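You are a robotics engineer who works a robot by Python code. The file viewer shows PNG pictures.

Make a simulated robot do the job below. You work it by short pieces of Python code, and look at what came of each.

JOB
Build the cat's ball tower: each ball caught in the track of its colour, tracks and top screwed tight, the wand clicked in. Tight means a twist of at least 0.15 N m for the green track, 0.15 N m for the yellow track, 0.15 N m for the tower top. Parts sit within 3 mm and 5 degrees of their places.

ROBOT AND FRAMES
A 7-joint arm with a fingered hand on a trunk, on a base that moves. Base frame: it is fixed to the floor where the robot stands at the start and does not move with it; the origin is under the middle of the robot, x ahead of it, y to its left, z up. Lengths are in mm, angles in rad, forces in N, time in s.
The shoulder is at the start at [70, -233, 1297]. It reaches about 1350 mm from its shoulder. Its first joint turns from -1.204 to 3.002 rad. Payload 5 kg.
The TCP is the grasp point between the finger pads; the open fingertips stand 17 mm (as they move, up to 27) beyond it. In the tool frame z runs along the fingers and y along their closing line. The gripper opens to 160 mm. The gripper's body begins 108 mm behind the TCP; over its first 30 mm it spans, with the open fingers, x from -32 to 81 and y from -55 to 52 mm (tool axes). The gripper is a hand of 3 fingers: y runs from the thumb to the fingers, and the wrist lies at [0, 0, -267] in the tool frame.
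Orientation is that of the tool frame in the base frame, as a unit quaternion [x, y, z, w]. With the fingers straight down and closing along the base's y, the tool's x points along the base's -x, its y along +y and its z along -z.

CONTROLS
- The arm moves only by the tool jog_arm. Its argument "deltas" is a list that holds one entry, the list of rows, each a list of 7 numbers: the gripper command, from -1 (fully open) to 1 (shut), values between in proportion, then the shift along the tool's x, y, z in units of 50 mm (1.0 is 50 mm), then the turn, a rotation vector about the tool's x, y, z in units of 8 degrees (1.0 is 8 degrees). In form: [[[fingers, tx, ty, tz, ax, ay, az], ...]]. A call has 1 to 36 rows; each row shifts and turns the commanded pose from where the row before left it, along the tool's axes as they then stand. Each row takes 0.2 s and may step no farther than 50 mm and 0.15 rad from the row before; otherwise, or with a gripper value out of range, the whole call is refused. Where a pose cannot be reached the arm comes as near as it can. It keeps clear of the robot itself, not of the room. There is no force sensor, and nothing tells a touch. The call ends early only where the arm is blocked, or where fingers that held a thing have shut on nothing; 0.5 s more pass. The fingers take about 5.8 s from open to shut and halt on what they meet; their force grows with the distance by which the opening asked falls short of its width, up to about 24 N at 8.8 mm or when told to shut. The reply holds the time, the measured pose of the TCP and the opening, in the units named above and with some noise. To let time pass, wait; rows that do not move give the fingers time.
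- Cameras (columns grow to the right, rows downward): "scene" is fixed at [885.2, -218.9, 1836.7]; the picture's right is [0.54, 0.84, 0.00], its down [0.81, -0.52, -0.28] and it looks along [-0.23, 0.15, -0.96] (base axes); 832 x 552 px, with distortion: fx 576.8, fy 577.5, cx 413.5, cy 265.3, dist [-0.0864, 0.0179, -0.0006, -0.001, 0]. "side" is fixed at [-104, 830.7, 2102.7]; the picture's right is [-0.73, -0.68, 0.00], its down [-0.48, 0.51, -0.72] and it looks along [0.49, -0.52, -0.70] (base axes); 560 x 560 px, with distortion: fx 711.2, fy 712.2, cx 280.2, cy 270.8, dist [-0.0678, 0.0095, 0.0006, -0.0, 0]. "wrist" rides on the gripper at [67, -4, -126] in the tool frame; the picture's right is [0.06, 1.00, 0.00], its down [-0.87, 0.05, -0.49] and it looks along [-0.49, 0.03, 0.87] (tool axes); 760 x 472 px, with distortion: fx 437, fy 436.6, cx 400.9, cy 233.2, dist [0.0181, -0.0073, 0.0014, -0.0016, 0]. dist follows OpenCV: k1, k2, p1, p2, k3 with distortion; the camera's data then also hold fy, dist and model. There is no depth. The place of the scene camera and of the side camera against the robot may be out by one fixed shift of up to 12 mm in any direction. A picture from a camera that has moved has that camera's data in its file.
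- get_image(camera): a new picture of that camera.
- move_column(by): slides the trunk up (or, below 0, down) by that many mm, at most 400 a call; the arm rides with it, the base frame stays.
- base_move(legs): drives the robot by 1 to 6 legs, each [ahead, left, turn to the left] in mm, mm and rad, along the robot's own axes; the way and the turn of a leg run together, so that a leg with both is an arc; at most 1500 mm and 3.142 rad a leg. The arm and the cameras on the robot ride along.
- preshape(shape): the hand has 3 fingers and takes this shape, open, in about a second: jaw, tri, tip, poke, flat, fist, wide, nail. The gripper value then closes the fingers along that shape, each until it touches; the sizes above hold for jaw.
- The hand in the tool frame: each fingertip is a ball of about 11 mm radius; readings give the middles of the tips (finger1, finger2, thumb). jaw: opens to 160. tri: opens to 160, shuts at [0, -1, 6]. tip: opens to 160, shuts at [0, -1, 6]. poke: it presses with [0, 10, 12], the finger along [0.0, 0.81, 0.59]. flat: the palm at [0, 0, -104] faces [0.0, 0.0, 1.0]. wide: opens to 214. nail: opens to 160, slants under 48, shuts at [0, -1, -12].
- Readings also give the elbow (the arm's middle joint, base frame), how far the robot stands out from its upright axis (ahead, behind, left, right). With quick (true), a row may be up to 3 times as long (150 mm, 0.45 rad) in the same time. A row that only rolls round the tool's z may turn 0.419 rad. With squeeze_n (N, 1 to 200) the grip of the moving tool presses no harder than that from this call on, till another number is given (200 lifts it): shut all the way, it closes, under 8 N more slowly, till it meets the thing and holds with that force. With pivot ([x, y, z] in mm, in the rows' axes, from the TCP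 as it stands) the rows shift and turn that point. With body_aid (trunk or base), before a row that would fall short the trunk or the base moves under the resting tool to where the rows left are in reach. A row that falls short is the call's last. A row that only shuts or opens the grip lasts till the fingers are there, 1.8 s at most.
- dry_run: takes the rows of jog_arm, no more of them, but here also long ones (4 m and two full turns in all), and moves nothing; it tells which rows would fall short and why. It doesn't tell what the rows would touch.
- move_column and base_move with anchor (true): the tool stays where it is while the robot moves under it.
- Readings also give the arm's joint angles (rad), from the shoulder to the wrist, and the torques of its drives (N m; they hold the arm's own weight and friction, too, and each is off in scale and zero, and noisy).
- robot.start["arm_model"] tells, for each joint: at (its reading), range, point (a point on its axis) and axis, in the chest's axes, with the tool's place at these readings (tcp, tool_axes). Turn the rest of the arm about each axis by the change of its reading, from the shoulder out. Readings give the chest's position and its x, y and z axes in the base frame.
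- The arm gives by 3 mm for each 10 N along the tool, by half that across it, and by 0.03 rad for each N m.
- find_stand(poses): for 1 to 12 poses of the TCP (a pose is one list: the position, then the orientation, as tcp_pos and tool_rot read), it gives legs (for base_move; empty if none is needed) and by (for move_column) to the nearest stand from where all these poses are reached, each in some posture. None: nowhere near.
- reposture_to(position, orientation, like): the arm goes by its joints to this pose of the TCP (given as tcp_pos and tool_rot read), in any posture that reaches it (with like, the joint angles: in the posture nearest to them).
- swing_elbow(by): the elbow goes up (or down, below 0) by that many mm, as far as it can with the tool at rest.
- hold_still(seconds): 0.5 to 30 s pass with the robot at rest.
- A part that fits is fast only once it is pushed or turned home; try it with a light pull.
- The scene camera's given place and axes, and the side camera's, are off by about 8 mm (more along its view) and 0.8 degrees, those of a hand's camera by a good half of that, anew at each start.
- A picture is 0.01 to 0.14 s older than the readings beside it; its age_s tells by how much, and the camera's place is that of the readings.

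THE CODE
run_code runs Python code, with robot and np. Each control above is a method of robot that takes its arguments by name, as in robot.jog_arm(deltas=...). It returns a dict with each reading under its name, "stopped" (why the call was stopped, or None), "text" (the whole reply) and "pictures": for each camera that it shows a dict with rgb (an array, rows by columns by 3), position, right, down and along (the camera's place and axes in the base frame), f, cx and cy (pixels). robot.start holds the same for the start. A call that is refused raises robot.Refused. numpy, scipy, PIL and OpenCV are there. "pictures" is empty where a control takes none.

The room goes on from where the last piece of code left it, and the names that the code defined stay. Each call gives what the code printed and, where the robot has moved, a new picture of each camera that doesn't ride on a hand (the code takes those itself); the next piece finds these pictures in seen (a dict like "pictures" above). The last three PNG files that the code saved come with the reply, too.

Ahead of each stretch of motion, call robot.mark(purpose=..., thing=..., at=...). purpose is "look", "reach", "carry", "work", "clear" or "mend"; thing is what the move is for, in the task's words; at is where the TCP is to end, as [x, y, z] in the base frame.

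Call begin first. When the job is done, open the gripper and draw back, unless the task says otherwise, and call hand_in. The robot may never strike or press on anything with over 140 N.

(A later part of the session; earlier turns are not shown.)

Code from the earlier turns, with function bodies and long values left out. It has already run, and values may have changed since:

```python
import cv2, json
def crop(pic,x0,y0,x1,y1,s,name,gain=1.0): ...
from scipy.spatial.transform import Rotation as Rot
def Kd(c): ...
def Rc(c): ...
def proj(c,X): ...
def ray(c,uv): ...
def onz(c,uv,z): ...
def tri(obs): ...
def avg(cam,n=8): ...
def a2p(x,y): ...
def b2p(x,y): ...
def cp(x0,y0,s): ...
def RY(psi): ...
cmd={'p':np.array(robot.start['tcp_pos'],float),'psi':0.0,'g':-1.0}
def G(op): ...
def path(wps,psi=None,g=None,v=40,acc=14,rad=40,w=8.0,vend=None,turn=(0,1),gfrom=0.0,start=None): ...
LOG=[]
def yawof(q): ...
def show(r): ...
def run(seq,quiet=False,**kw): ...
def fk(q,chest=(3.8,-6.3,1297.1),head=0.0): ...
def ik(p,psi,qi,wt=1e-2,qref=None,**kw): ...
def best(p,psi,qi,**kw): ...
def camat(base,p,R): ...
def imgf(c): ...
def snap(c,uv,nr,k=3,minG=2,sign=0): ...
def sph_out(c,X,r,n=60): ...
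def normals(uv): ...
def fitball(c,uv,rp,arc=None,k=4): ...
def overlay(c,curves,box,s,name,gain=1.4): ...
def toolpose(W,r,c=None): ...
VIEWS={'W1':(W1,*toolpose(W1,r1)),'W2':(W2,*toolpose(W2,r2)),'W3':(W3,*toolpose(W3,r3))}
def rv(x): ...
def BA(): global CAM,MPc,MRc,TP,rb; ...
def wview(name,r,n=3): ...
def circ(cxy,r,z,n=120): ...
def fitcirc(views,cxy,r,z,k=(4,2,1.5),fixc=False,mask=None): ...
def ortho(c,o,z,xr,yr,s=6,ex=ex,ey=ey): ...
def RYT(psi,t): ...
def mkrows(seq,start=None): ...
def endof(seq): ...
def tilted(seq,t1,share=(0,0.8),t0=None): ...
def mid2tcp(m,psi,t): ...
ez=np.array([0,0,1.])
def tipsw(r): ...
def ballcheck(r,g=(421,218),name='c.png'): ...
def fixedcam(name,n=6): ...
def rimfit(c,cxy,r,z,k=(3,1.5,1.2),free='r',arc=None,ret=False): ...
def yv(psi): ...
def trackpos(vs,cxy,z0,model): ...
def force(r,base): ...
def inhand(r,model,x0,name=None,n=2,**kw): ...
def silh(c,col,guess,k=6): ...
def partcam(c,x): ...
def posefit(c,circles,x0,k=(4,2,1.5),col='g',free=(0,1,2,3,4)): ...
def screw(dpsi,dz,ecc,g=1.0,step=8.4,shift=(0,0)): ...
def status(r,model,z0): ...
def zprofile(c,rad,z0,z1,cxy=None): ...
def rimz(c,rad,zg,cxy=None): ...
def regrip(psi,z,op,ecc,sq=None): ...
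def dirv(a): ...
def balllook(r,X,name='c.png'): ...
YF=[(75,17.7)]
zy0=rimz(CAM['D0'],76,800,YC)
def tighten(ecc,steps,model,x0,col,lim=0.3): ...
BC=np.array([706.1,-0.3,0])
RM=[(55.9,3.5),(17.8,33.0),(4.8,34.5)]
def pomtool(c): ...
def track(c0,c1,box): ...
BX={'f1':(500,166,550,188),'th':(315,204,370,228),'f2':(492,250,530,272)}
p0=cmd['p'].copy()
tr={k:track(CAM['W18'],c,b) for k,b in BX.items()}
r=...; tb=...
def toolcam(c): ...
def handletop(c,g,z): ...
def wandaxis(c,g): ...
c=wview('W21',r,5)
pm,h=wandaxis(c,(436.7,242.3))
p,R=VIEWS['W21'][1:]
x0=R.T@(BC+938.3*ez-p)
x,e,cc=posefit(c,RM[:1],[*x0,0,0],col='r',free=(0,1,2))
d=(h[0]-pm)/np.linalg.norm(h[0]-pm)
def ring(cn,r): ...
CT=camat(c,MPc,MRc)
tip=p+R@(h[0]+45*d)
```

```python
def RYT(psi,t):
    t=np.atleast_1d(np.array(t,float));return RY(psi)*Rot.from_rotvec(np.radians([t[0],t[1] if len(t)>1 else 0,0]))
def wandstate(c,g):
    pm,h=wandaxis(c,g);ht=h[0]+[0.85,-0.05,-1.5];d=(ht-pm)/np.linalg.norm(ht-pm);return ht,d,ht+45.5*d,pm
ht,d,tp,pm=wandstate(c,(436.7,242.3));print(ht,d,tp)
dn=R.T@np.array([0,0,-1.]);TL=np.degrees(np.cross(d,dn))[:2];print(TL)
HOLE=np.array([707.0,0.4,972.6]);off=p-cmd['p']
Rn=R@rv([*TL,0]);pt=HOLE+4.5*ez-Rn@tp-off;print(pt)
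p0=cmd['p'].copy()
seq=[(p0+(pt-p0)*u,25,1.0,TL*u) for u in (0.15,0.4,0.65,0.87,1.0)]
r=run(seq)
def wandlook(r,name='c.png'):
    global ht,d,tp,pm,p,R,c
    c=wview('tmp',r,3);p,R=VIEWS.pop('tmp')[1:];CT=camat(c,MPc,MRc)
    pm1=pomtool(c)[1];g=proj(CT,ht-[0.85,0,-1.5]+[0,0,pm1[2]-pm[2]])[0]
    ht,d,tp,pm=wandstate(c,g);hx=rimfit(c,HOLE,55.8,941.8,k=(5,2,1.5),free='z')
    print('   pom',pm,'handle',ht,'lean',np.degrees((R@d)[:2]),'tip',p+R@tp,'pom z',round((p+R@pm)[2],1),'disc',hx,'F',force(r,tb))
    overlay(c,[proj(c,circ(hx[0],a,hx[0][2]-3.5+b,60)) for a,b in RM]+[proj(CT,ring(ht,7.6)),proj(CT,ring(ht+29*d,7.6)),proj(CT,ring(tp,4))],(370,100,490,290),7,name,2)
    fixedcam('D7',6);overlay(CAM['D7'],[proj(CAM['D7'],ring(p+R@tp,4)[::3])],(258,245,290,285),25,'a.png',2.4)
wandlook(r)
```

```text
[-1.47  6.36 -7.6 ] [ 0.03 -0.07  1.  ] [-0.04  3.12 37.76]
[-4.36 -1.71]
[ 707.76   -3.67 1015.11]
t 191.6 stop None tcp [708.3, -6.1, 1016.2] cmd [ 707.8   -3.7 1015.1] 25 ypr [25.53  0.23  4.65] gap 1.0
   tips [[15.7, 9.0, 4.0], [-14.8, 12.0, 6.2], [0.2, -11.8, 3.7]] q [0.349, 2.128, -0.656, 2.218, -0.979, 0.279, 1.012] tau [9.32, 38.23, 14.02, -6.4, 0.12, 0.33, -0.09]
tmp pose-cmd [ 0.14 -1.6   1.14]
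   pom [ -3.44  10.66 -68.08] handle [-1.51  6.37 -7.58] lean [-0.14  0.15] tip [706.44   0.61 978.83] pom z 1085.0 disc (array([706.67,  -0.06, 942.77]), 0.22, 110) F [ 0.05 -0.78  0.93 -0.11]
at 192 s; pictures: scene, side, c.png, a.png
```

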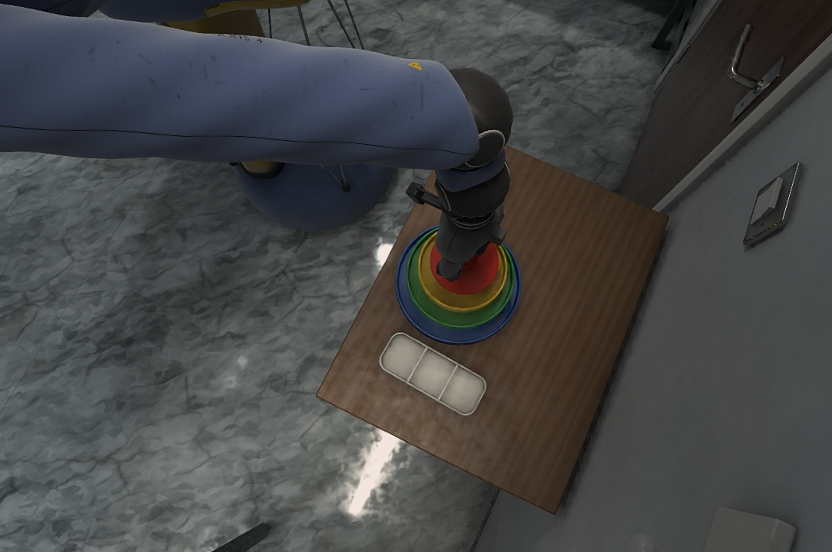

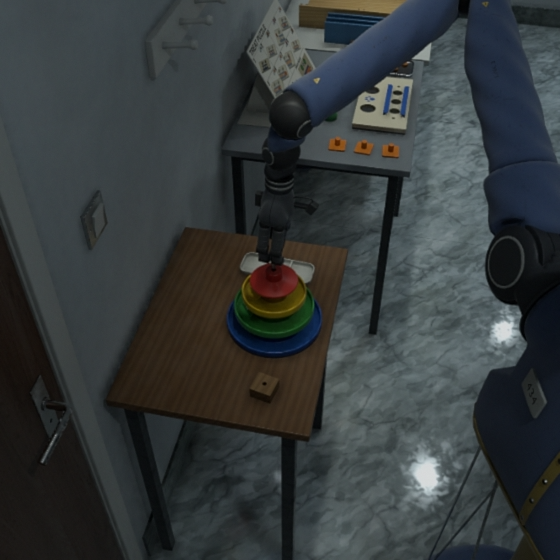

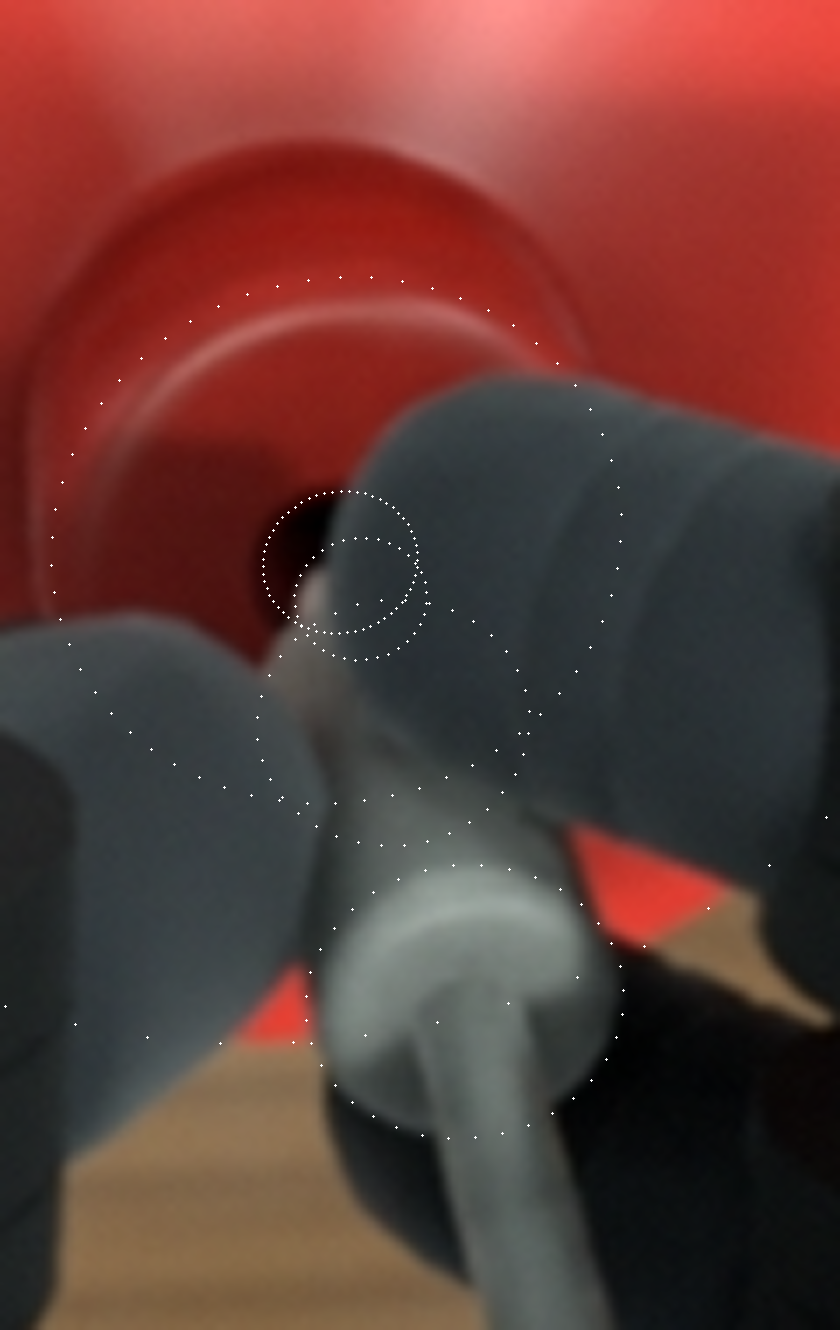

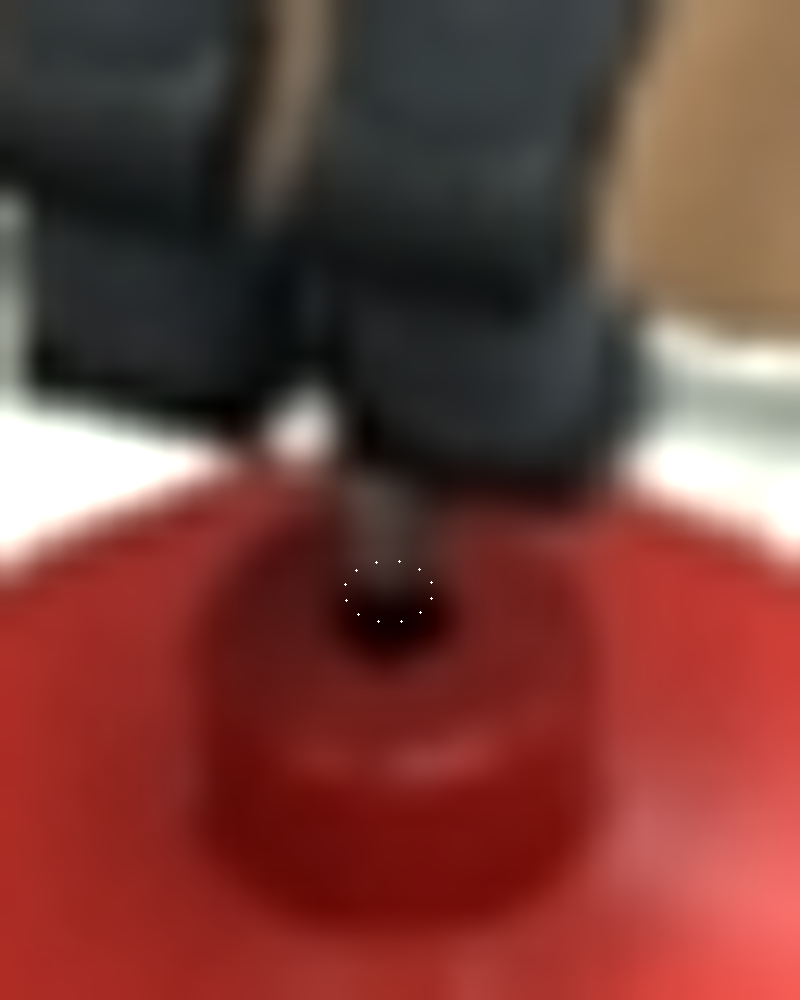

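```python
robot.mark(purpose='work',thing='wand',at=[708,-6,998])
tb=(tb+np.array(r['joint torques']))/2;tb=np.array(r['joint torques'])
p0=cmd['p']+[0.25,-0.7,0];pmz=pm[2]
r=run([(p0-z*ez,25,1.0,TL) for z in (1.5,4,6.5,9,11)]);wandlook(r)
if abs(pm[2]-pmz)<0.8 and r['tcp_pos'][2]-cmd['p'][2]<2.6:
    r=run([(p0-z*ez,25,1.0,TL) for z in (13,15,16.5)]);wandlook(r)
```

```text
t 193.0 stop None tcp [708.6, -6.4, 1004.6] cmd [ 708.    -4.4 1004.1] 25 ypr [25.53  0.23  4.65] gap 1.1
   tips [[15.7, 9.0, 4.0], [-14.8, 12.0, 6.2], [0.2, -11.8, 3.7]] q [0.346, 2.115, -0.67, 2.217, -0.97, 0.258, 1.009] tau [10.41, 37.88, 14.61, -6.07, 0.02, 0.45, 0.04]
tmp pose-cmd [ 0.19 -1.83  0.14]
   pom [ -2.73  10.28 -68.19] handle [-1.34  6.31 -7.69] lean [0.16 0.68] tip [706.86  -0.03 966.93] pom z 1073.1 disc (array([706.86,  -0.03, 942.57]), 0.21, 104) F [ 0.66  0.02 -1.33  0.13]
t 193.9 stop None tcp [708.1, -6.6, 998.2] cmd [708.   -4.4 998.6] 25 ypr [25.53  0.23  4.65] gap 1.1
   tips [[15.7, 9.0, 4.0], [-14.8, 12.0, 6.2], [0.2, -11.8, 3.7]] q [0.344, 2.108, -0.677, 2.217, -0.967, 0.25, 1.009] tau [9.86, 36.21, 14.49, -6.18, -0.06, 0.15, 0.05]
tmp pose-cmd [ 0.02 -2.39  0.59]
   pom [ -2.94  10.07 -68.17] handle [-1.4   6.34 -7.67] lean [-0.02  0.83] tip [706.57  -0.43 961.87] pom z 1068.0 disc (array([706.52,  -0.51, 942.67]), 0.23, 101) F [-0.34 -0.09  1.27  0.14]
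at 194 s; pictures: scene, side, c.png, a.png
```

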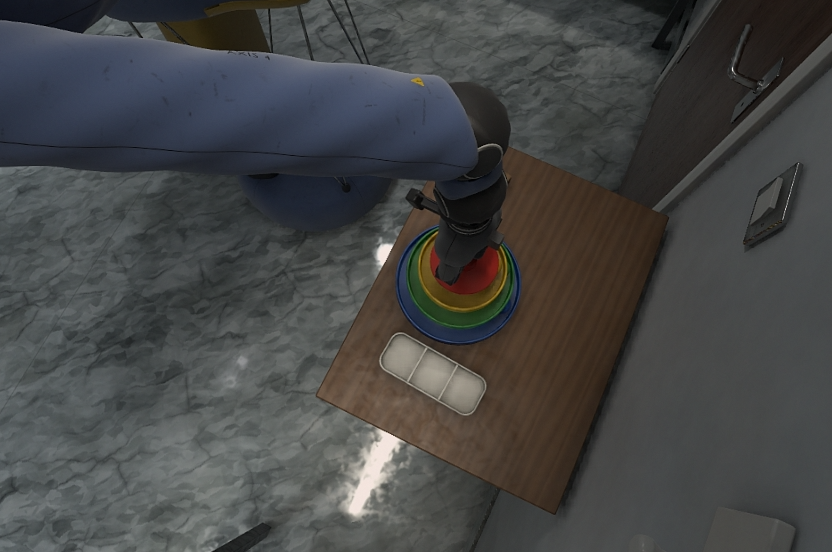

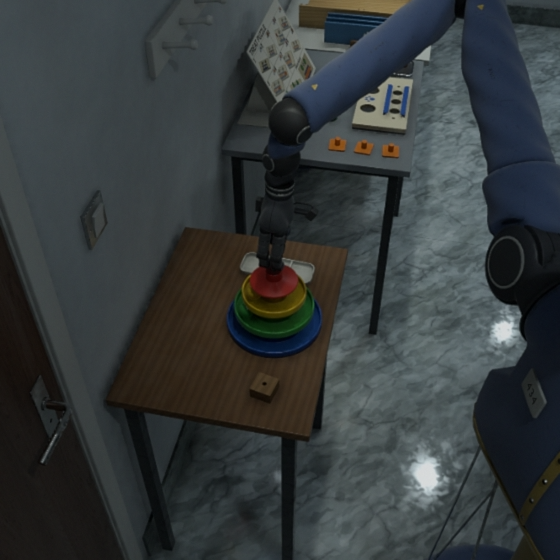

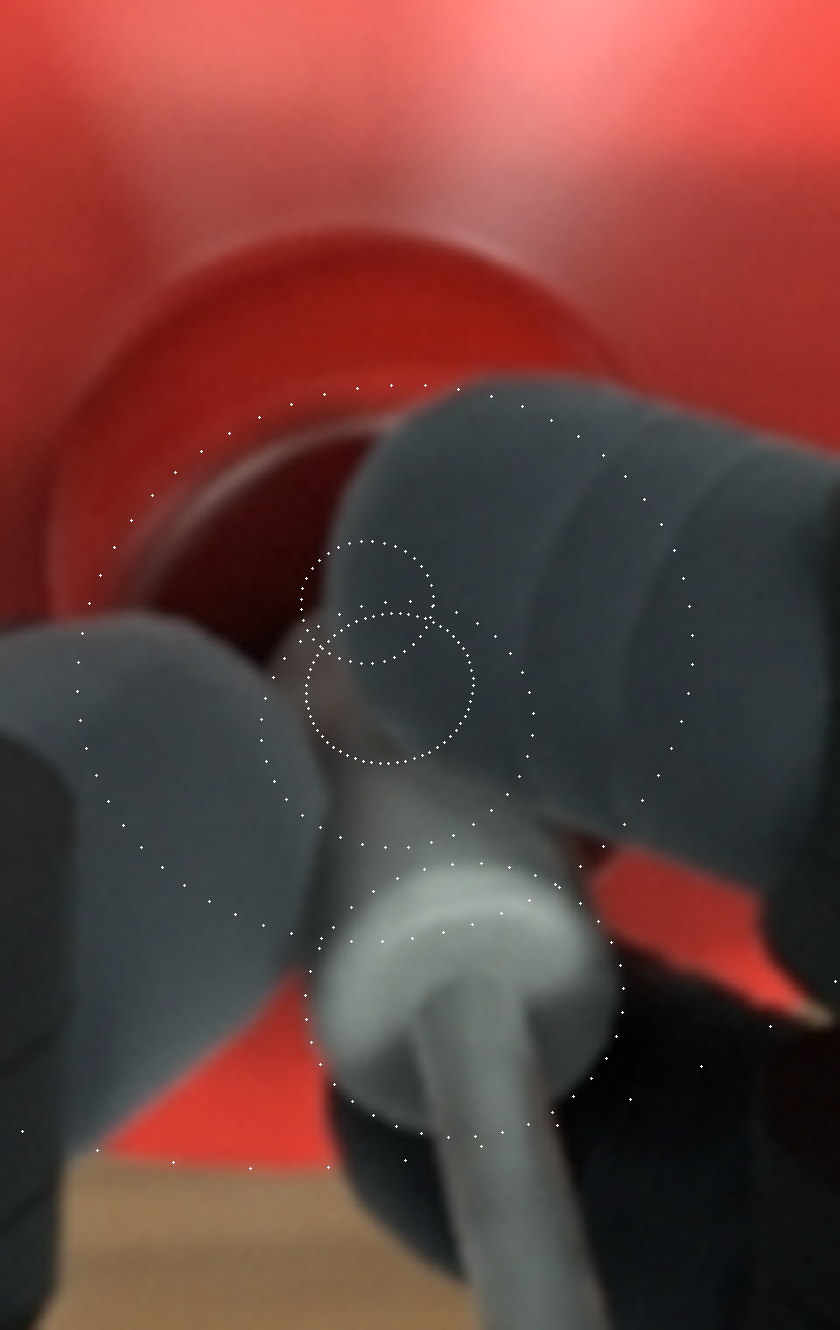

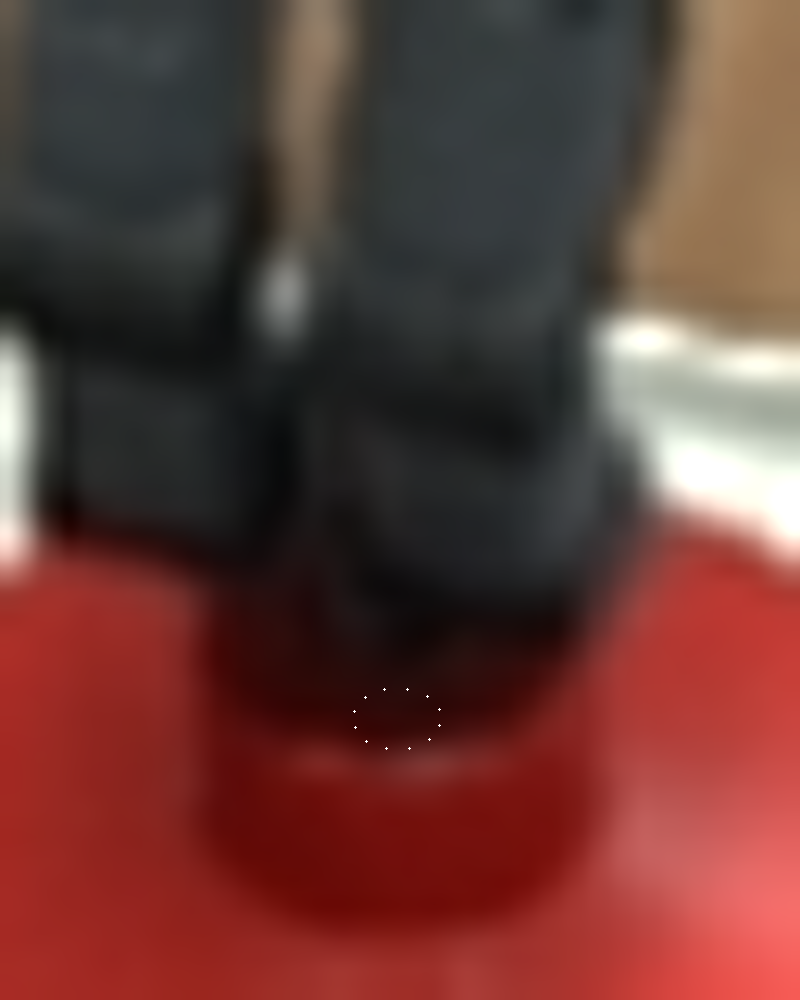

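```python
tb=(tb+np.array(r['joint torques'])+np.array(LOG[-2][1]['joint torques']))/3
def relz():
    x0=R.T@(np.array([*HOLE[:2],938.8])-p);x,e,cc=posefit(c,RM[:1],[*x0,-TL[0],-TL[1]],col='r',free=(0,1,2));ax=rv([x[3],x[4],0])[:,2]
    print('   hand above top',round(x[:3]@ax,2),'pom above top',round((x[:3]-pm)@ax,2));return x[:3]@ax,(x[:3]-pm)@ax
relz();pmz=pm[2]
for i in range(3):
    p0=cmd['p'].copy()
    r=run([(p0-z*ez,25,1.0,TL) for z in (1,2)]);wandlook(r);relz()
    if r['stopped'] or abs(pm[2]-pmz)>0.8 or force(r,tb)[2]>12: break
```

```text
hand above top 61.11 pom above top 129.9
t 194.5 stop None tcp [707.5, -5.2, 998.7] cmd [708.   -4.4 996.6] 25 ypr [25.53  0.23  4.65] gap 1.0
   tips [[15.7, 9.0, 4.0], [-14.8, 12.0, 6.2], [0.2, -11.8, 3.7]] q [0.342, 2.107, -0.677, 2.217, -0.965, 0.246, 1.009] tau [8.98, 36.33, 14.08, -5.16, -0.03, 0.26, -0.04]
tmp pose-cmd [-0.2  -1.2   1.36]
   pom [ -3.01  10.19 -68.4 ] handle [-1.38  6.36 -7.9 ] lean [-0.07  0.7 ] tip [706.3    0.65 960.86] pom z 1067.0 disc (array([706.5 ,   0.45, 942.98]), 0.23, 102) F [ 0.12 -0.11  2.21 -0.05]
   hand above top 59.37 pom above top 128.4
t 195.4 stop None tcp [708.7, -5.5, 996.1] cmd [708.   -4.4 994.6] 25 ypr [25.67  0.26  4.76] gap 1.5
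   tips [[15.7, 9.0, 4.0], [-14.8, 12.0, 6.2], [0.2, -11.8, 3.7]] q [0.342, 2.105, -0.679, 2.215, -0.963, 0.244, 1.007] tau [8.93, 36.68, 12.83, -5.8, -0.37, 0.31, -0.01]
tmp pose-cmd [ 0.64 -0.81  1.41]
   pom [ -2.68  11.54 -68.65] handle [-1.5   6.87 -8.15] lean [0.67 0.27] tip [707.6    1.18 959.22] pom z 1065.4 disc (array([706.95,   0.55, 942.19]), 0.22, 99) F [ 0.12  0.93  2.64 -0.01]
   hand above top 58.23 pom above top 127.6
t 196.0 stop None tcp [709.0, -5.7, 995.7] cmd [708.   -4.4 992.6] 25 ypr [25.67  0.15  4.79] gap 1.3
   tips [[15.6, 7.7, 5.3], [-14.8, 12.0, 6.2], [-0.4, -10.3, 3.9]] q [0.342, 2.103, -0.681, 2.215, -0.963, 0.243, 1.007] tau [7.32, 34.95, 12.23, -5.01, -0.06, 0.33, -0.13]
tmp pose-cmd [ 0.89 -1.04  2.99]
   pom [ -2.76  11.99 -69.02] handle [-1.5   7.35 -8.52] lean [0.65 0.28] tip [707.62   1.35 959.2 ] pom z 1065.4 disc (array([706.95,   0.58, 942.33]), 0.23, 100) F [ 0.09 -0.18  6.46 -0.13]
   hand above top 57.79 pom above top 127.57
at 196 s; pictures: scene, side, c.png, a.png
```

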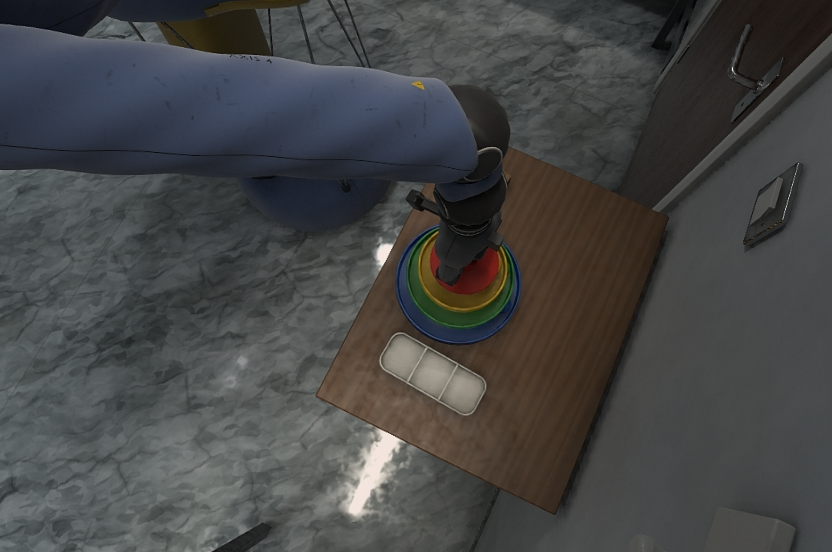

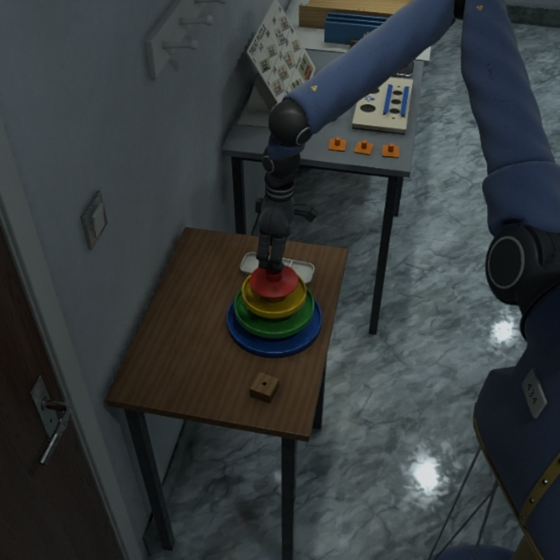

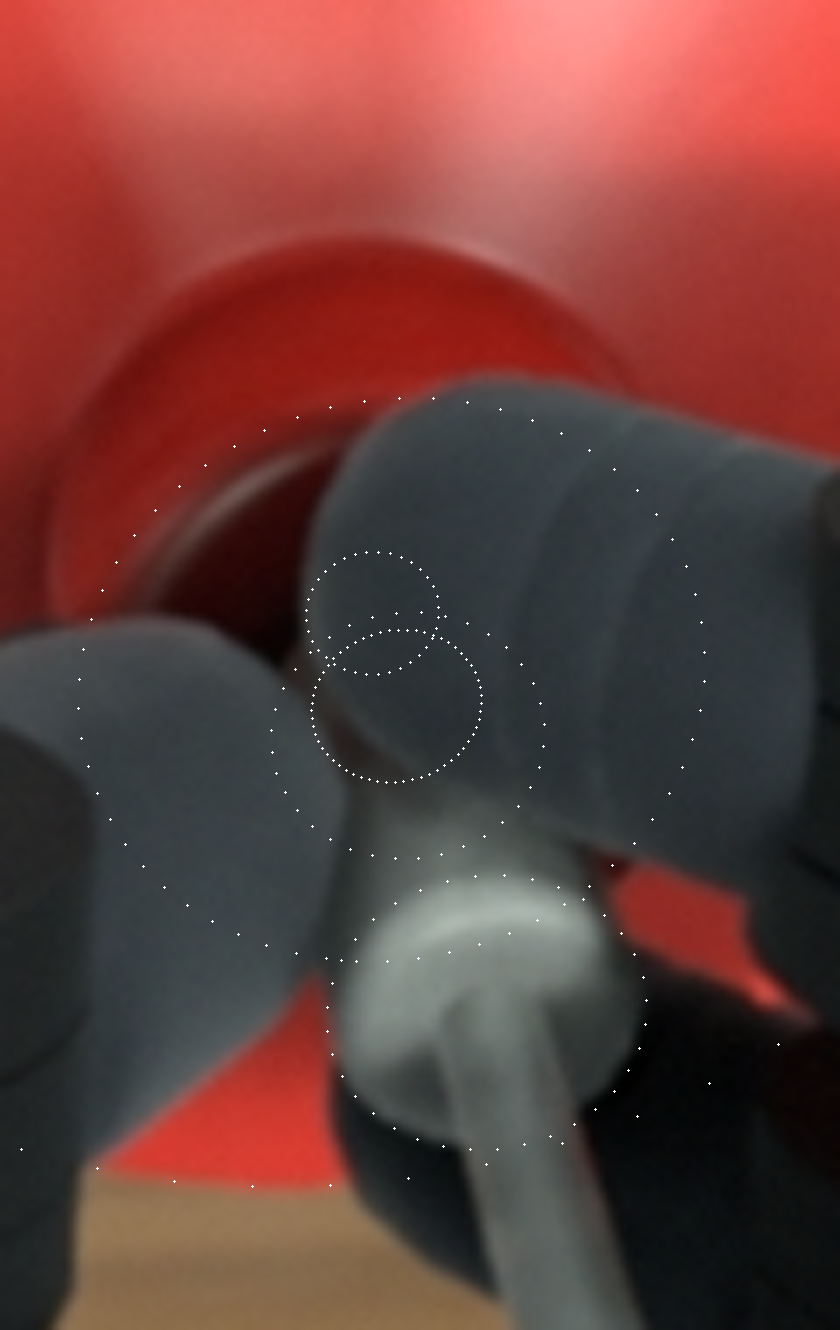

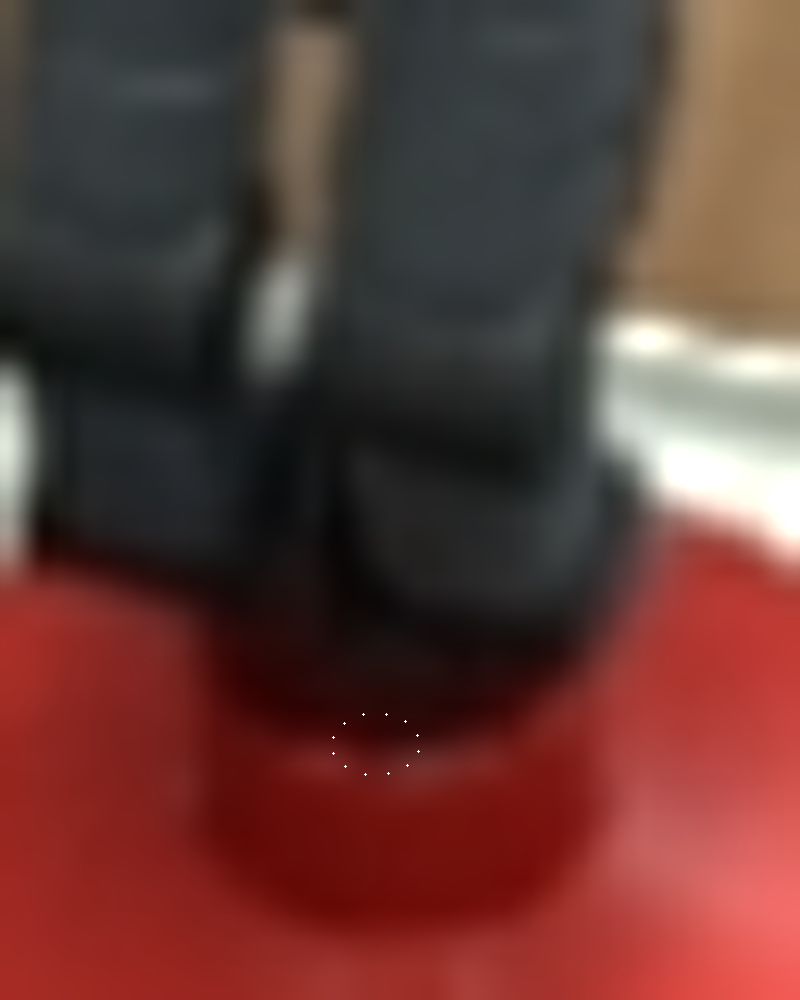

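```python
p0=cmd['p'].copy()
r=run([(p0-z*ez,25,1.0,TL) for z in (1,2)]);wandlook(r,'b.png');h0,pz0=relz()
p0=cmd['p'].copy()
r=run([(p0+z*ez,25,1.0,TL) for z in (2,4,5.2)]);wandlook(r);h1,pz1=relz()
```

```text
t 196.6 stop None tcp [708.5, -6.9, 995.4] cmd [708.   -4.4 990.6] 25 ypr [25.56  0.12  4.68] gap 1.3
   tips [[15.6, 7.7, 5.3], [-14.8, 12.0, 6.2], [-0.4, -10.3, 3.9]] q [0.342, 2.101, -0.681, 2.215, -0.963, 0.241, 1.007] tau [6.35, 31.87, 10.6, -3.7, 0.2, 0.91, 0.03]
tmp pose-cmd [ 0.99 -2.3   4.46]
   pom [ -2.79  12.08 -69.67] handle [-1.39  7.36 -9.17] lean [0.61 0.09] tip [707.59  -0.14 959.31] pom z 1065.5 disc (array([707.1 ,  -0.78, 942.32]), 0.23, 100) F [ 1.98 -1.67 11.05  0.03]
   hand above top 57.19 pom above top 127.63
t 197.6 stop None tcp [709.0, -6.4, 997.2] cmd [708.   -4.4 995.8] 25 ypr [25.42  0.23  4.65] gap 0.5
   tips [[15.6, 7.7, 5.3], [-14.8, 12.0, 6.2], [0.0, -11.0, 3.6]] q [0.342, 2.105, -0.677, 2.217, -0.967, 0.243, 1.011] tau [8.1, 36.13, 14.28, -4.55, 0.34, 0.67, -0.02]
tmp pose-cmd [ 0.52 -1.89  0.92]
   pom [ -2.55  11.81 -68.76] handle [-1.4   7.14 -8.26] lean [0.69 0.17] tip [707.3    0.24 960.05] pom z 1066.2 disc (array([706.7 ,  -0.42, 942.95]), 0.21, 101) F [ 1.39 -1.21  2.42 -0.02]
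   hand above top 58.08 pom above top 127.58
at 198 s; pictures: scene, side, b.png, c.png, a.png
```

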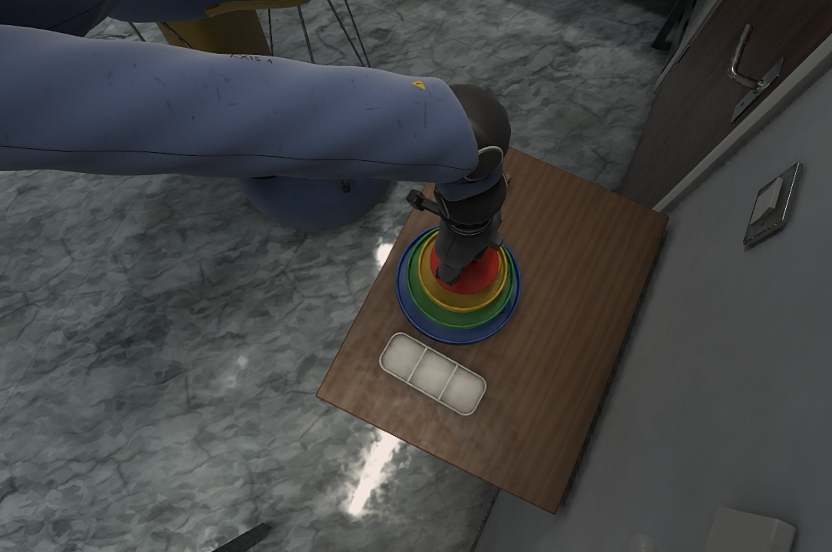

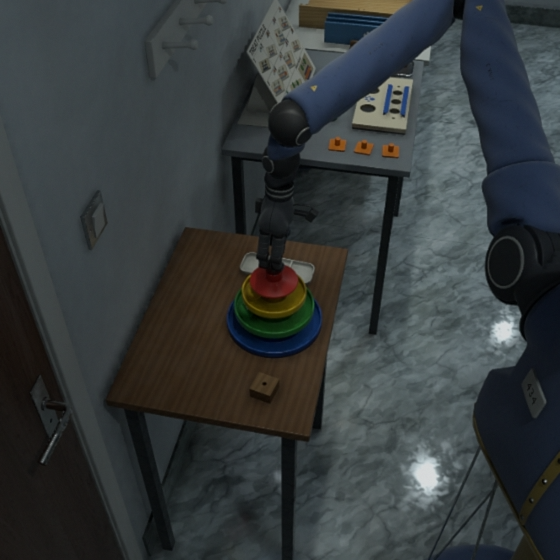

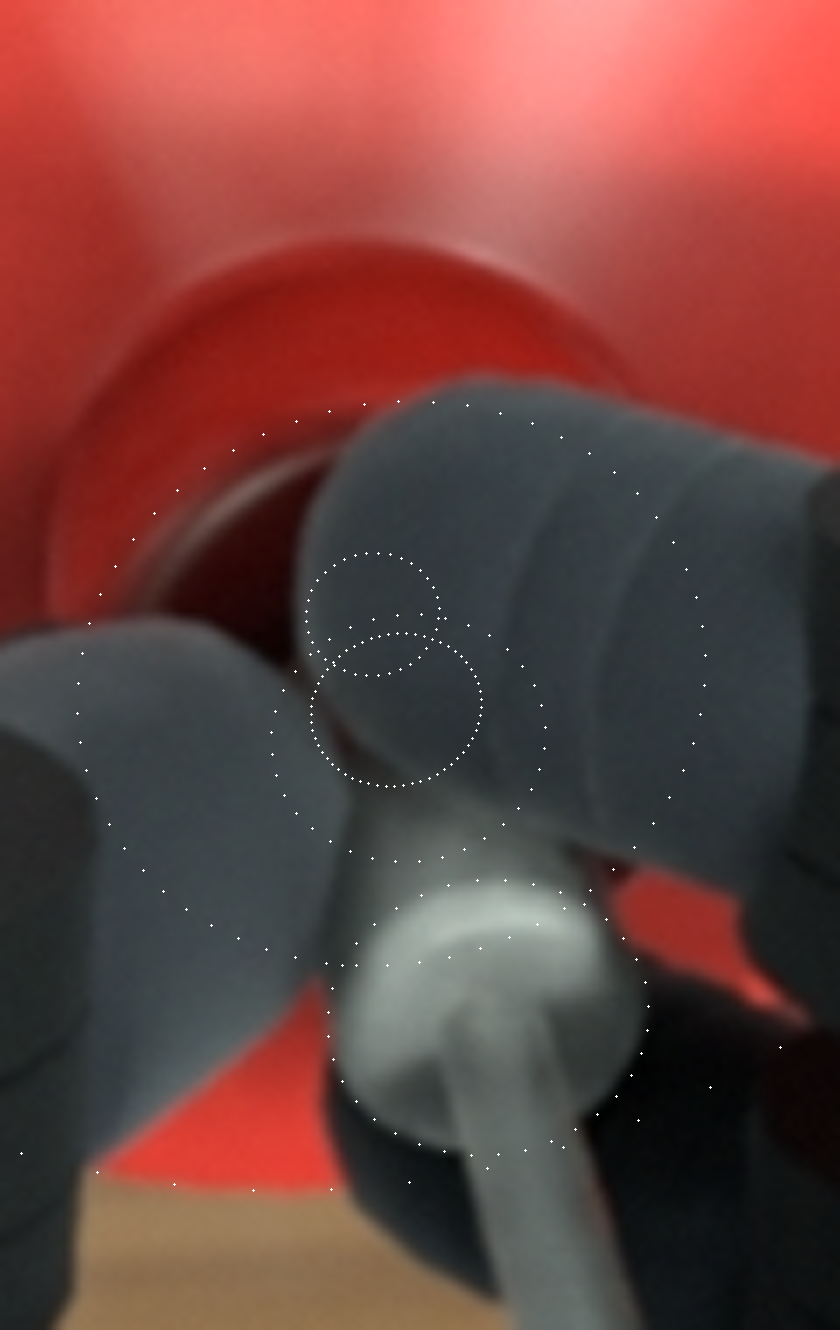

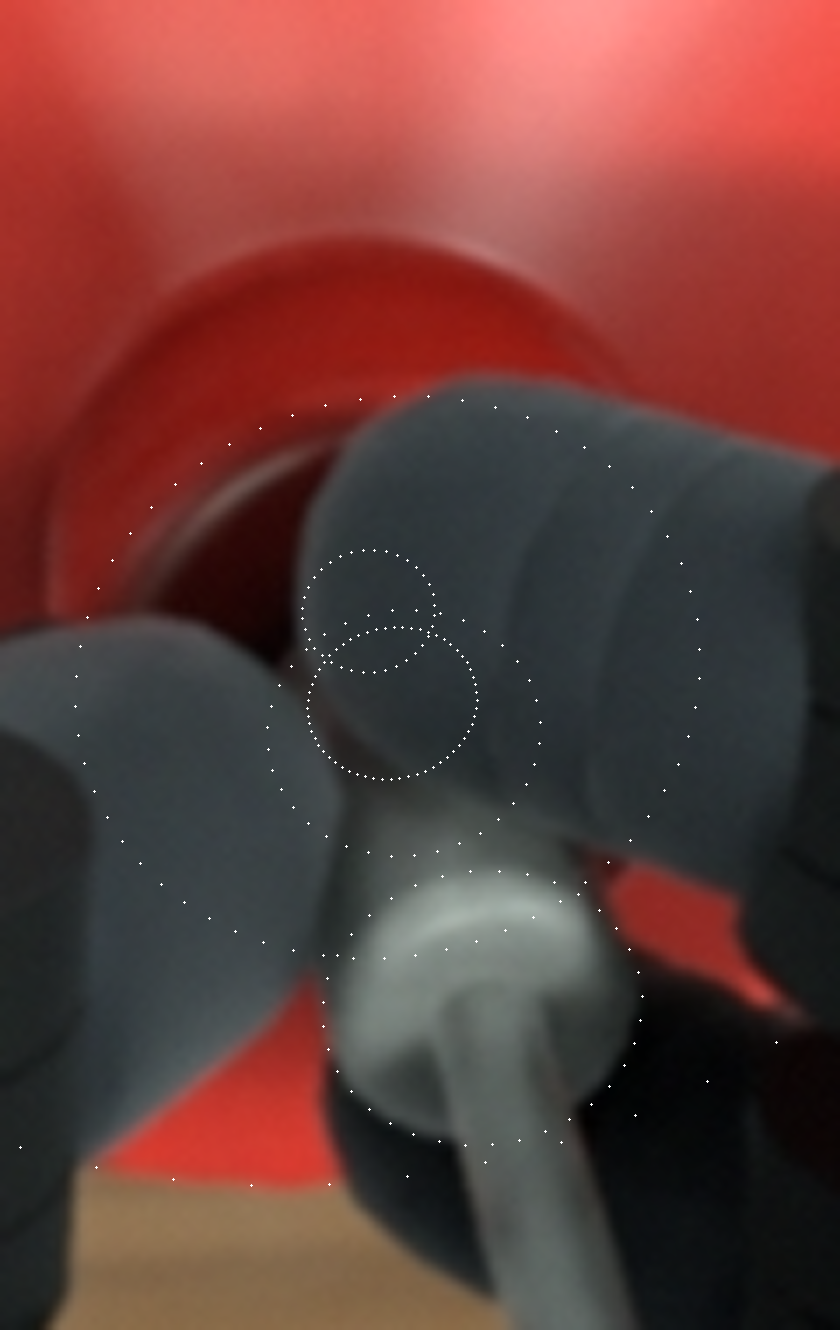

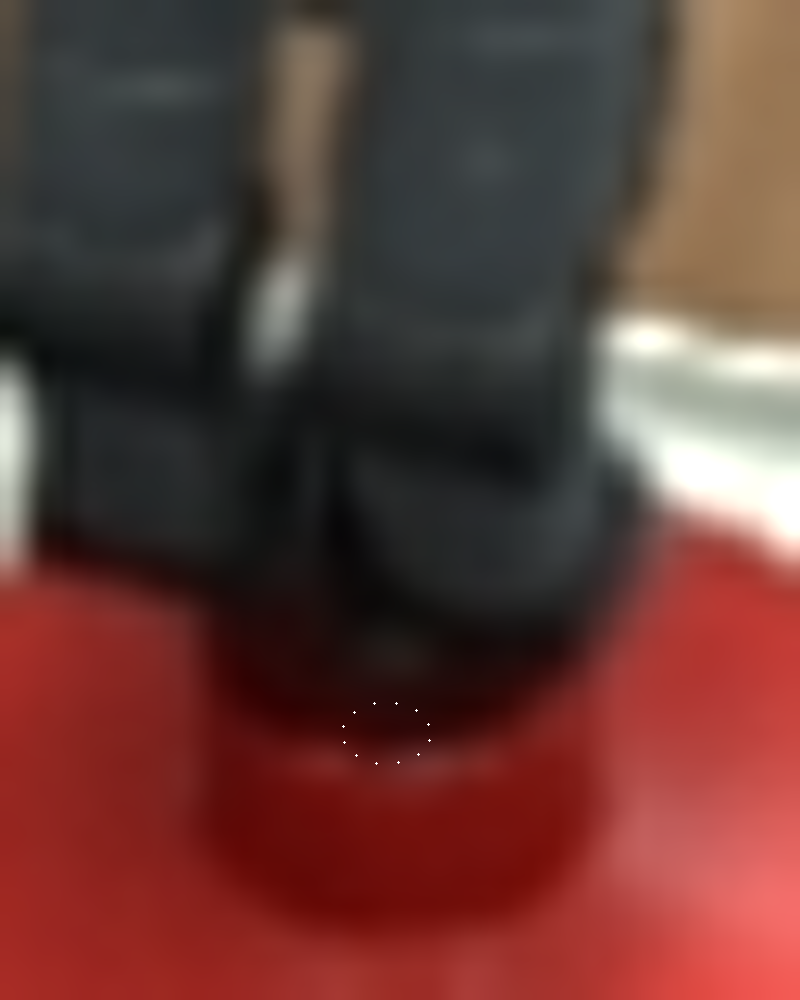

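```python
p0=cmd['p'].copy()
r=run([(p0+z*ez,25,1.0,TL) for z in (1,2.1)]);wandlook(r);h2,pz2=relz()
fixedcam('S3',3);print(trackpos(['S3','D7'],BC,892.5,YF),rimz(CAM['D7'],76,893)-zy0+800)
```

```text
t 198.6 stop None tcp [708.3, -6.7, 998.6] cmd [708.   -4.4 997.9] 25 ypr [25.67  0.24  4.65] gap 0.1
   tips [[15.6, 7.7, 5.3], [-14.8, 12.0, 6.2], [0.2, -10.0, 3.9]] q [0.344, 2.107, -0.675, 2.217, -0.969, 0.248, 1.009] tau [9.45, 35.82, 14.32, -5.59, 0.13, 0.33, 0.04]
tmp pose-cmd [-0.03 -1.21  1.14]
   pom [ -2.95  12.1  -68.55] handle [-1.31  7.44 -8.05] lean [ 0.31 -0.03] tip [706.23   1.   962.17] pom z 1068.4 disc (array([706.38,   0.43, 942.61]), 0.24, 105) F [ 0.17 -0.68  2.05  0.04]
   hand above top 60.91 pom above top 130.23
[[705.56   0.32 892.81  74.78   0.13]] 892.25
at 199 s; pictures: scene, side, c.png, a.png
```

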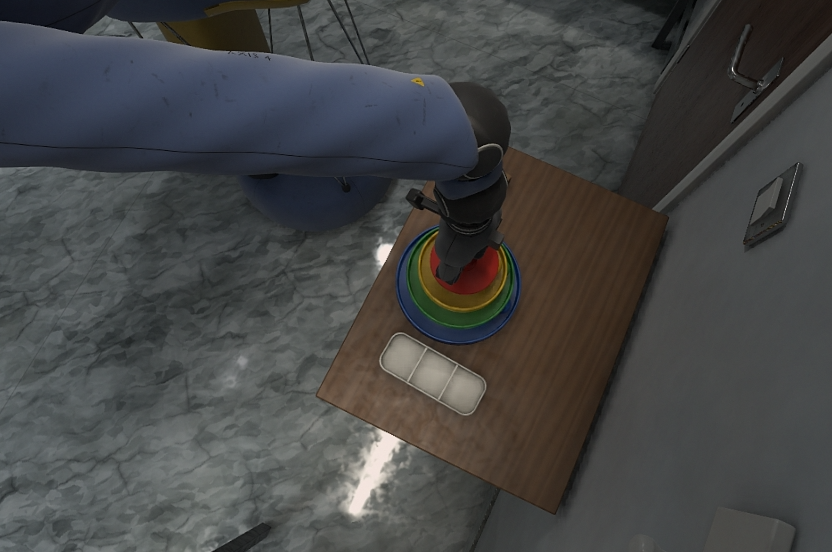

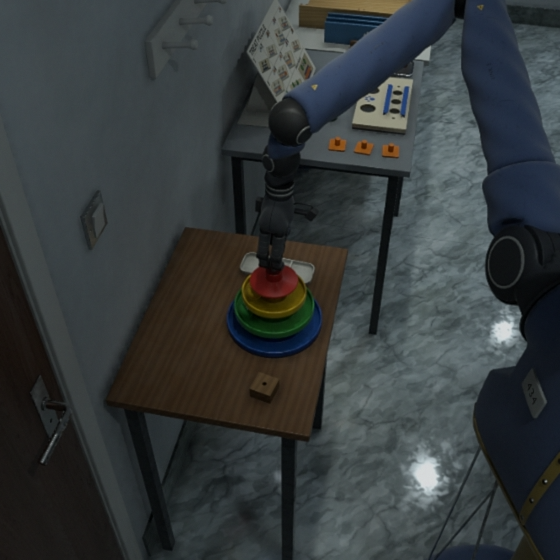

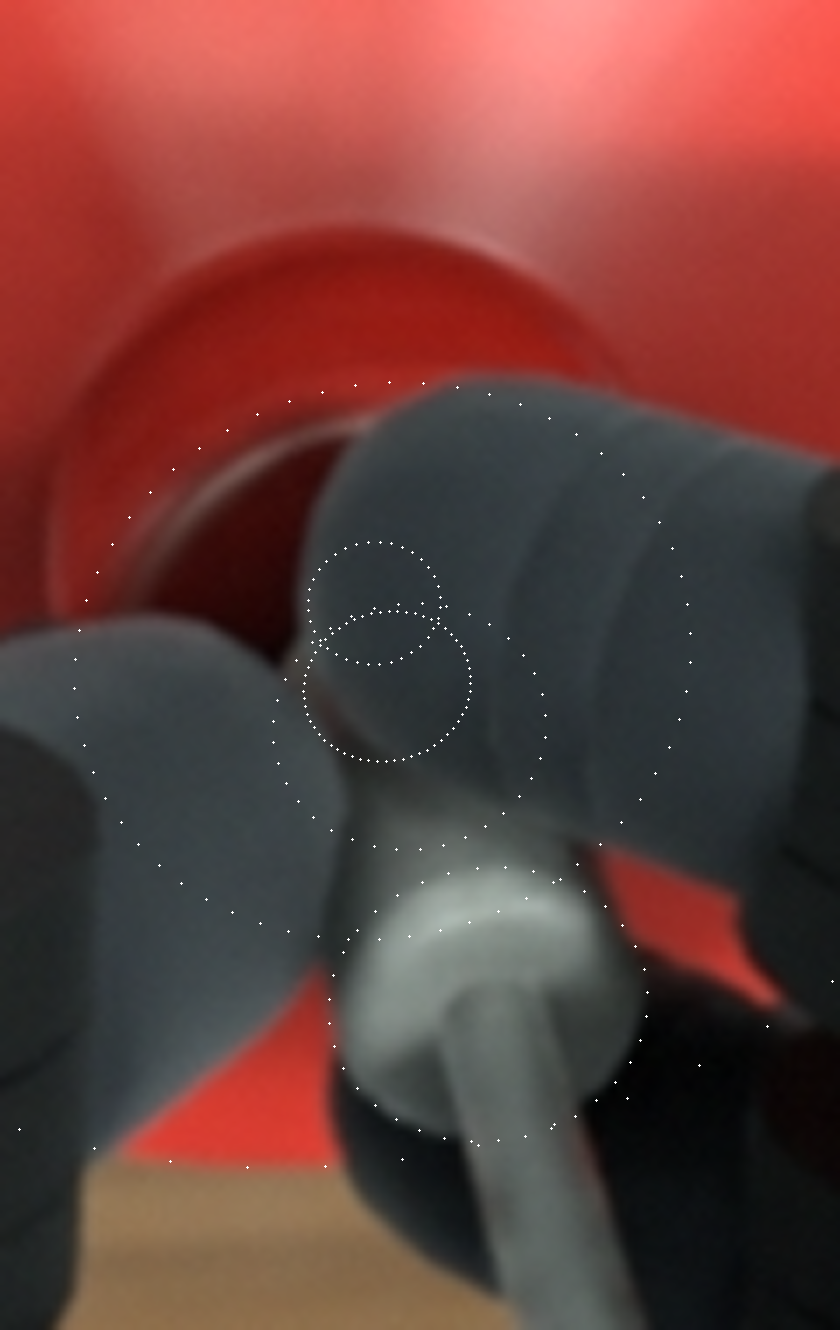

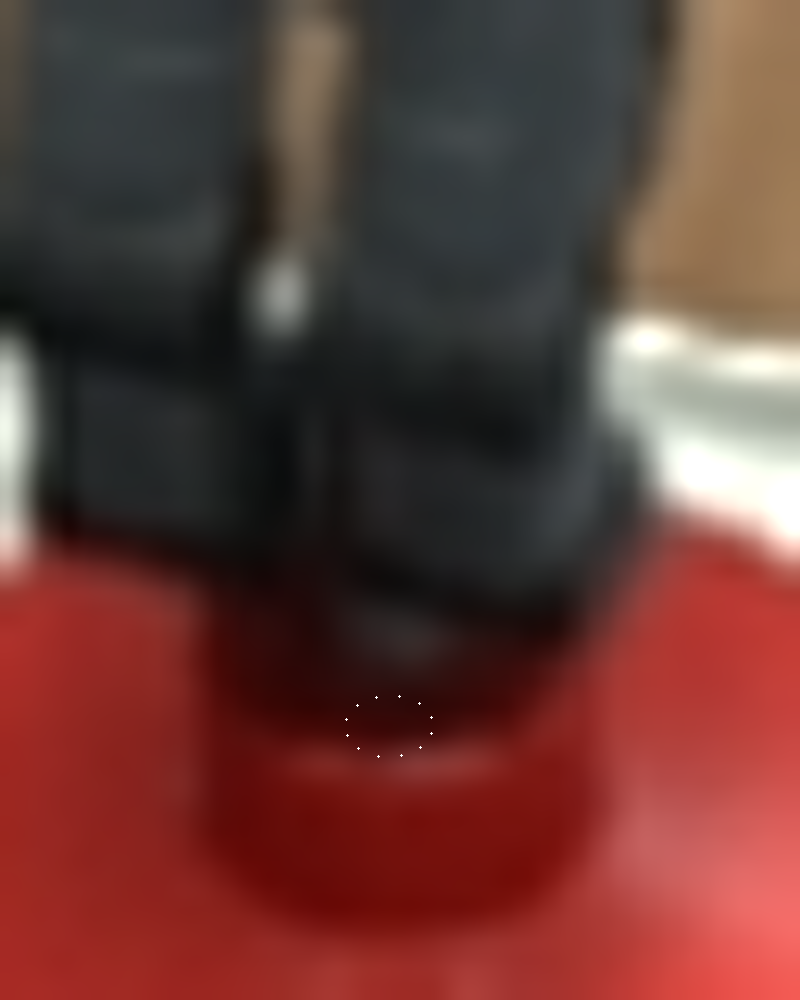

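```python
robot.mark(purpose='work',thing='wand',at=[708,-6,996])
REC=[]
def wl(r,name='c.png'):
    global ht,d,tp,pm,p,R,c
    W=avg('wrist',4);p,R=toolpose(W,r);c=camat(W,p+R@MPc,R@MRc);CT=camat(c,MPc,MRc)
    pm1=pomtool(c)[1];g=proj(CT,ht-[0.85,0,-1.5]+[0,0,pm1[2]-pm[2]])[0];ht,d,tp,pm=wandstate(c,g)
    x0=R.T@(np.array([*HOLE[:2],938.8])-p);x,e,cc=posefit(c,RM[:1],[*x0,-TL[0],-TL[1]],col='r',free=(0,1,2));M=rv([x[3],x[4],0])
    a=M.T@(pm-x[:3]);b=M.T@(ht-x[:3]);h=x[:3]@M[:,2]
    print('cmd %.1f hand %.2f give %.2f | pom on top'%(cmd['p'][2],h,h-(cmd['p'][2]-937.3)),a,'handle',b[:2],'| pom in tool',pm,'Fz %.1f'%force(r,tb)[2],r['fingertips'][0][1],r['fingertips'][2][1],r['stopped'])
    REC.append((cmd['p'][2],h,a,b,pm.copy(),c));overlay(c,[],(300,100,600,472),3,name,1.8);return h,a
p0=cmd['p'].copy()
r=run([(p0+z*ez,25,1.0,TL) for z in (2,6,11,15,18,19)],quiet=True);wl(r)
p0=p0+[0.9,0.2,0]
r=run([(p0+z*ez,25,1.0,TL) for z in (17.5,14.5,11.5,8.5,5.5,3,1.5)],quiet=True);h,a=wl(r)
assert -a[2]<133.5
for i in range(7):
    r=run([(cmd['p']-1.0*ez,25,1.0,TL)],quiet=True);wl(r)
```

```text
cmd 1016.9 hand 80.10 give 0.49 | pom on top [  -0.5    -0.19 -149.43] handle [0.15 0.48] | pom in tool [ -4.14  11.47 -68.56] Fz 1.4 9.1 -10.0 None
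cmd 999.4 hand 62.14 give 0.02 | pom on top [  -1.47   -0.51 -131.48] handle [-0.82  0.19] | pom in tool [ -4.14  11.46 -68.58] Fz 0.8 9.1 -10.0 None
cmd 998.4 hand 60.92 give -0.19 | pom on top [  -3.04   -0.67 -130.23] handle [-1.68  0.06] | pom in tool [ -4.97  11.43 -68.52] Fz 1.0 8.4 -10.0 None
cmd 997.4 hand 60.15 give 0.04 | pom on top [  -2.88   -0.97 -129.47] handle [-1.59 -0.13] | pom in tool [ -4.87  11.32 -68.54] Fz 1.5 8.4 -10.0 None
cmd 996.4 hand 59.23 give 0.12 | pom on top [  -2.02   -0.59 -128.64] handle [-1.26  0.08] | pom in tool [ -4.25  11.52 -68.63] Fz 1.2 8.4 -10.0 None
cmd 995.4 hand 58.48 give 0.37 | pom on top [  -1.56   -0.77 -128.14] handle [-1.04 -0.03] | pom in tool [ -3.85  11.47 -68.9 ] Fz 1.8 8.4 -10.0 None
cmd 994.4 hand 57.79 give 0.68 | pom on top [   0.42    0.22 -127.63] handle [-0.14  0.19] | pom in tool [ -2.52  12.51 -69.04] Fz 2.9 8.4 -10.0 None
cmd 993.4 hand 57.87 give 1.76 | pom on top [   0.38    0.25 -127.64] handle [-0.12  0.18] | pom in tool [ -2.54  12.47 -68.98] Fz 3.5 8.4 -10.0 None
cmd 992.4 hand 57.52 give 2.41 | pom on top [   0.29    0.31 -127.64] handle [-0.22  0.21] | pom in tool [ -2.51  12.5  -69.33] Fz 8.1 8.4 -10.0 None
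at 205 s; pictures: scene, side, c.png
```

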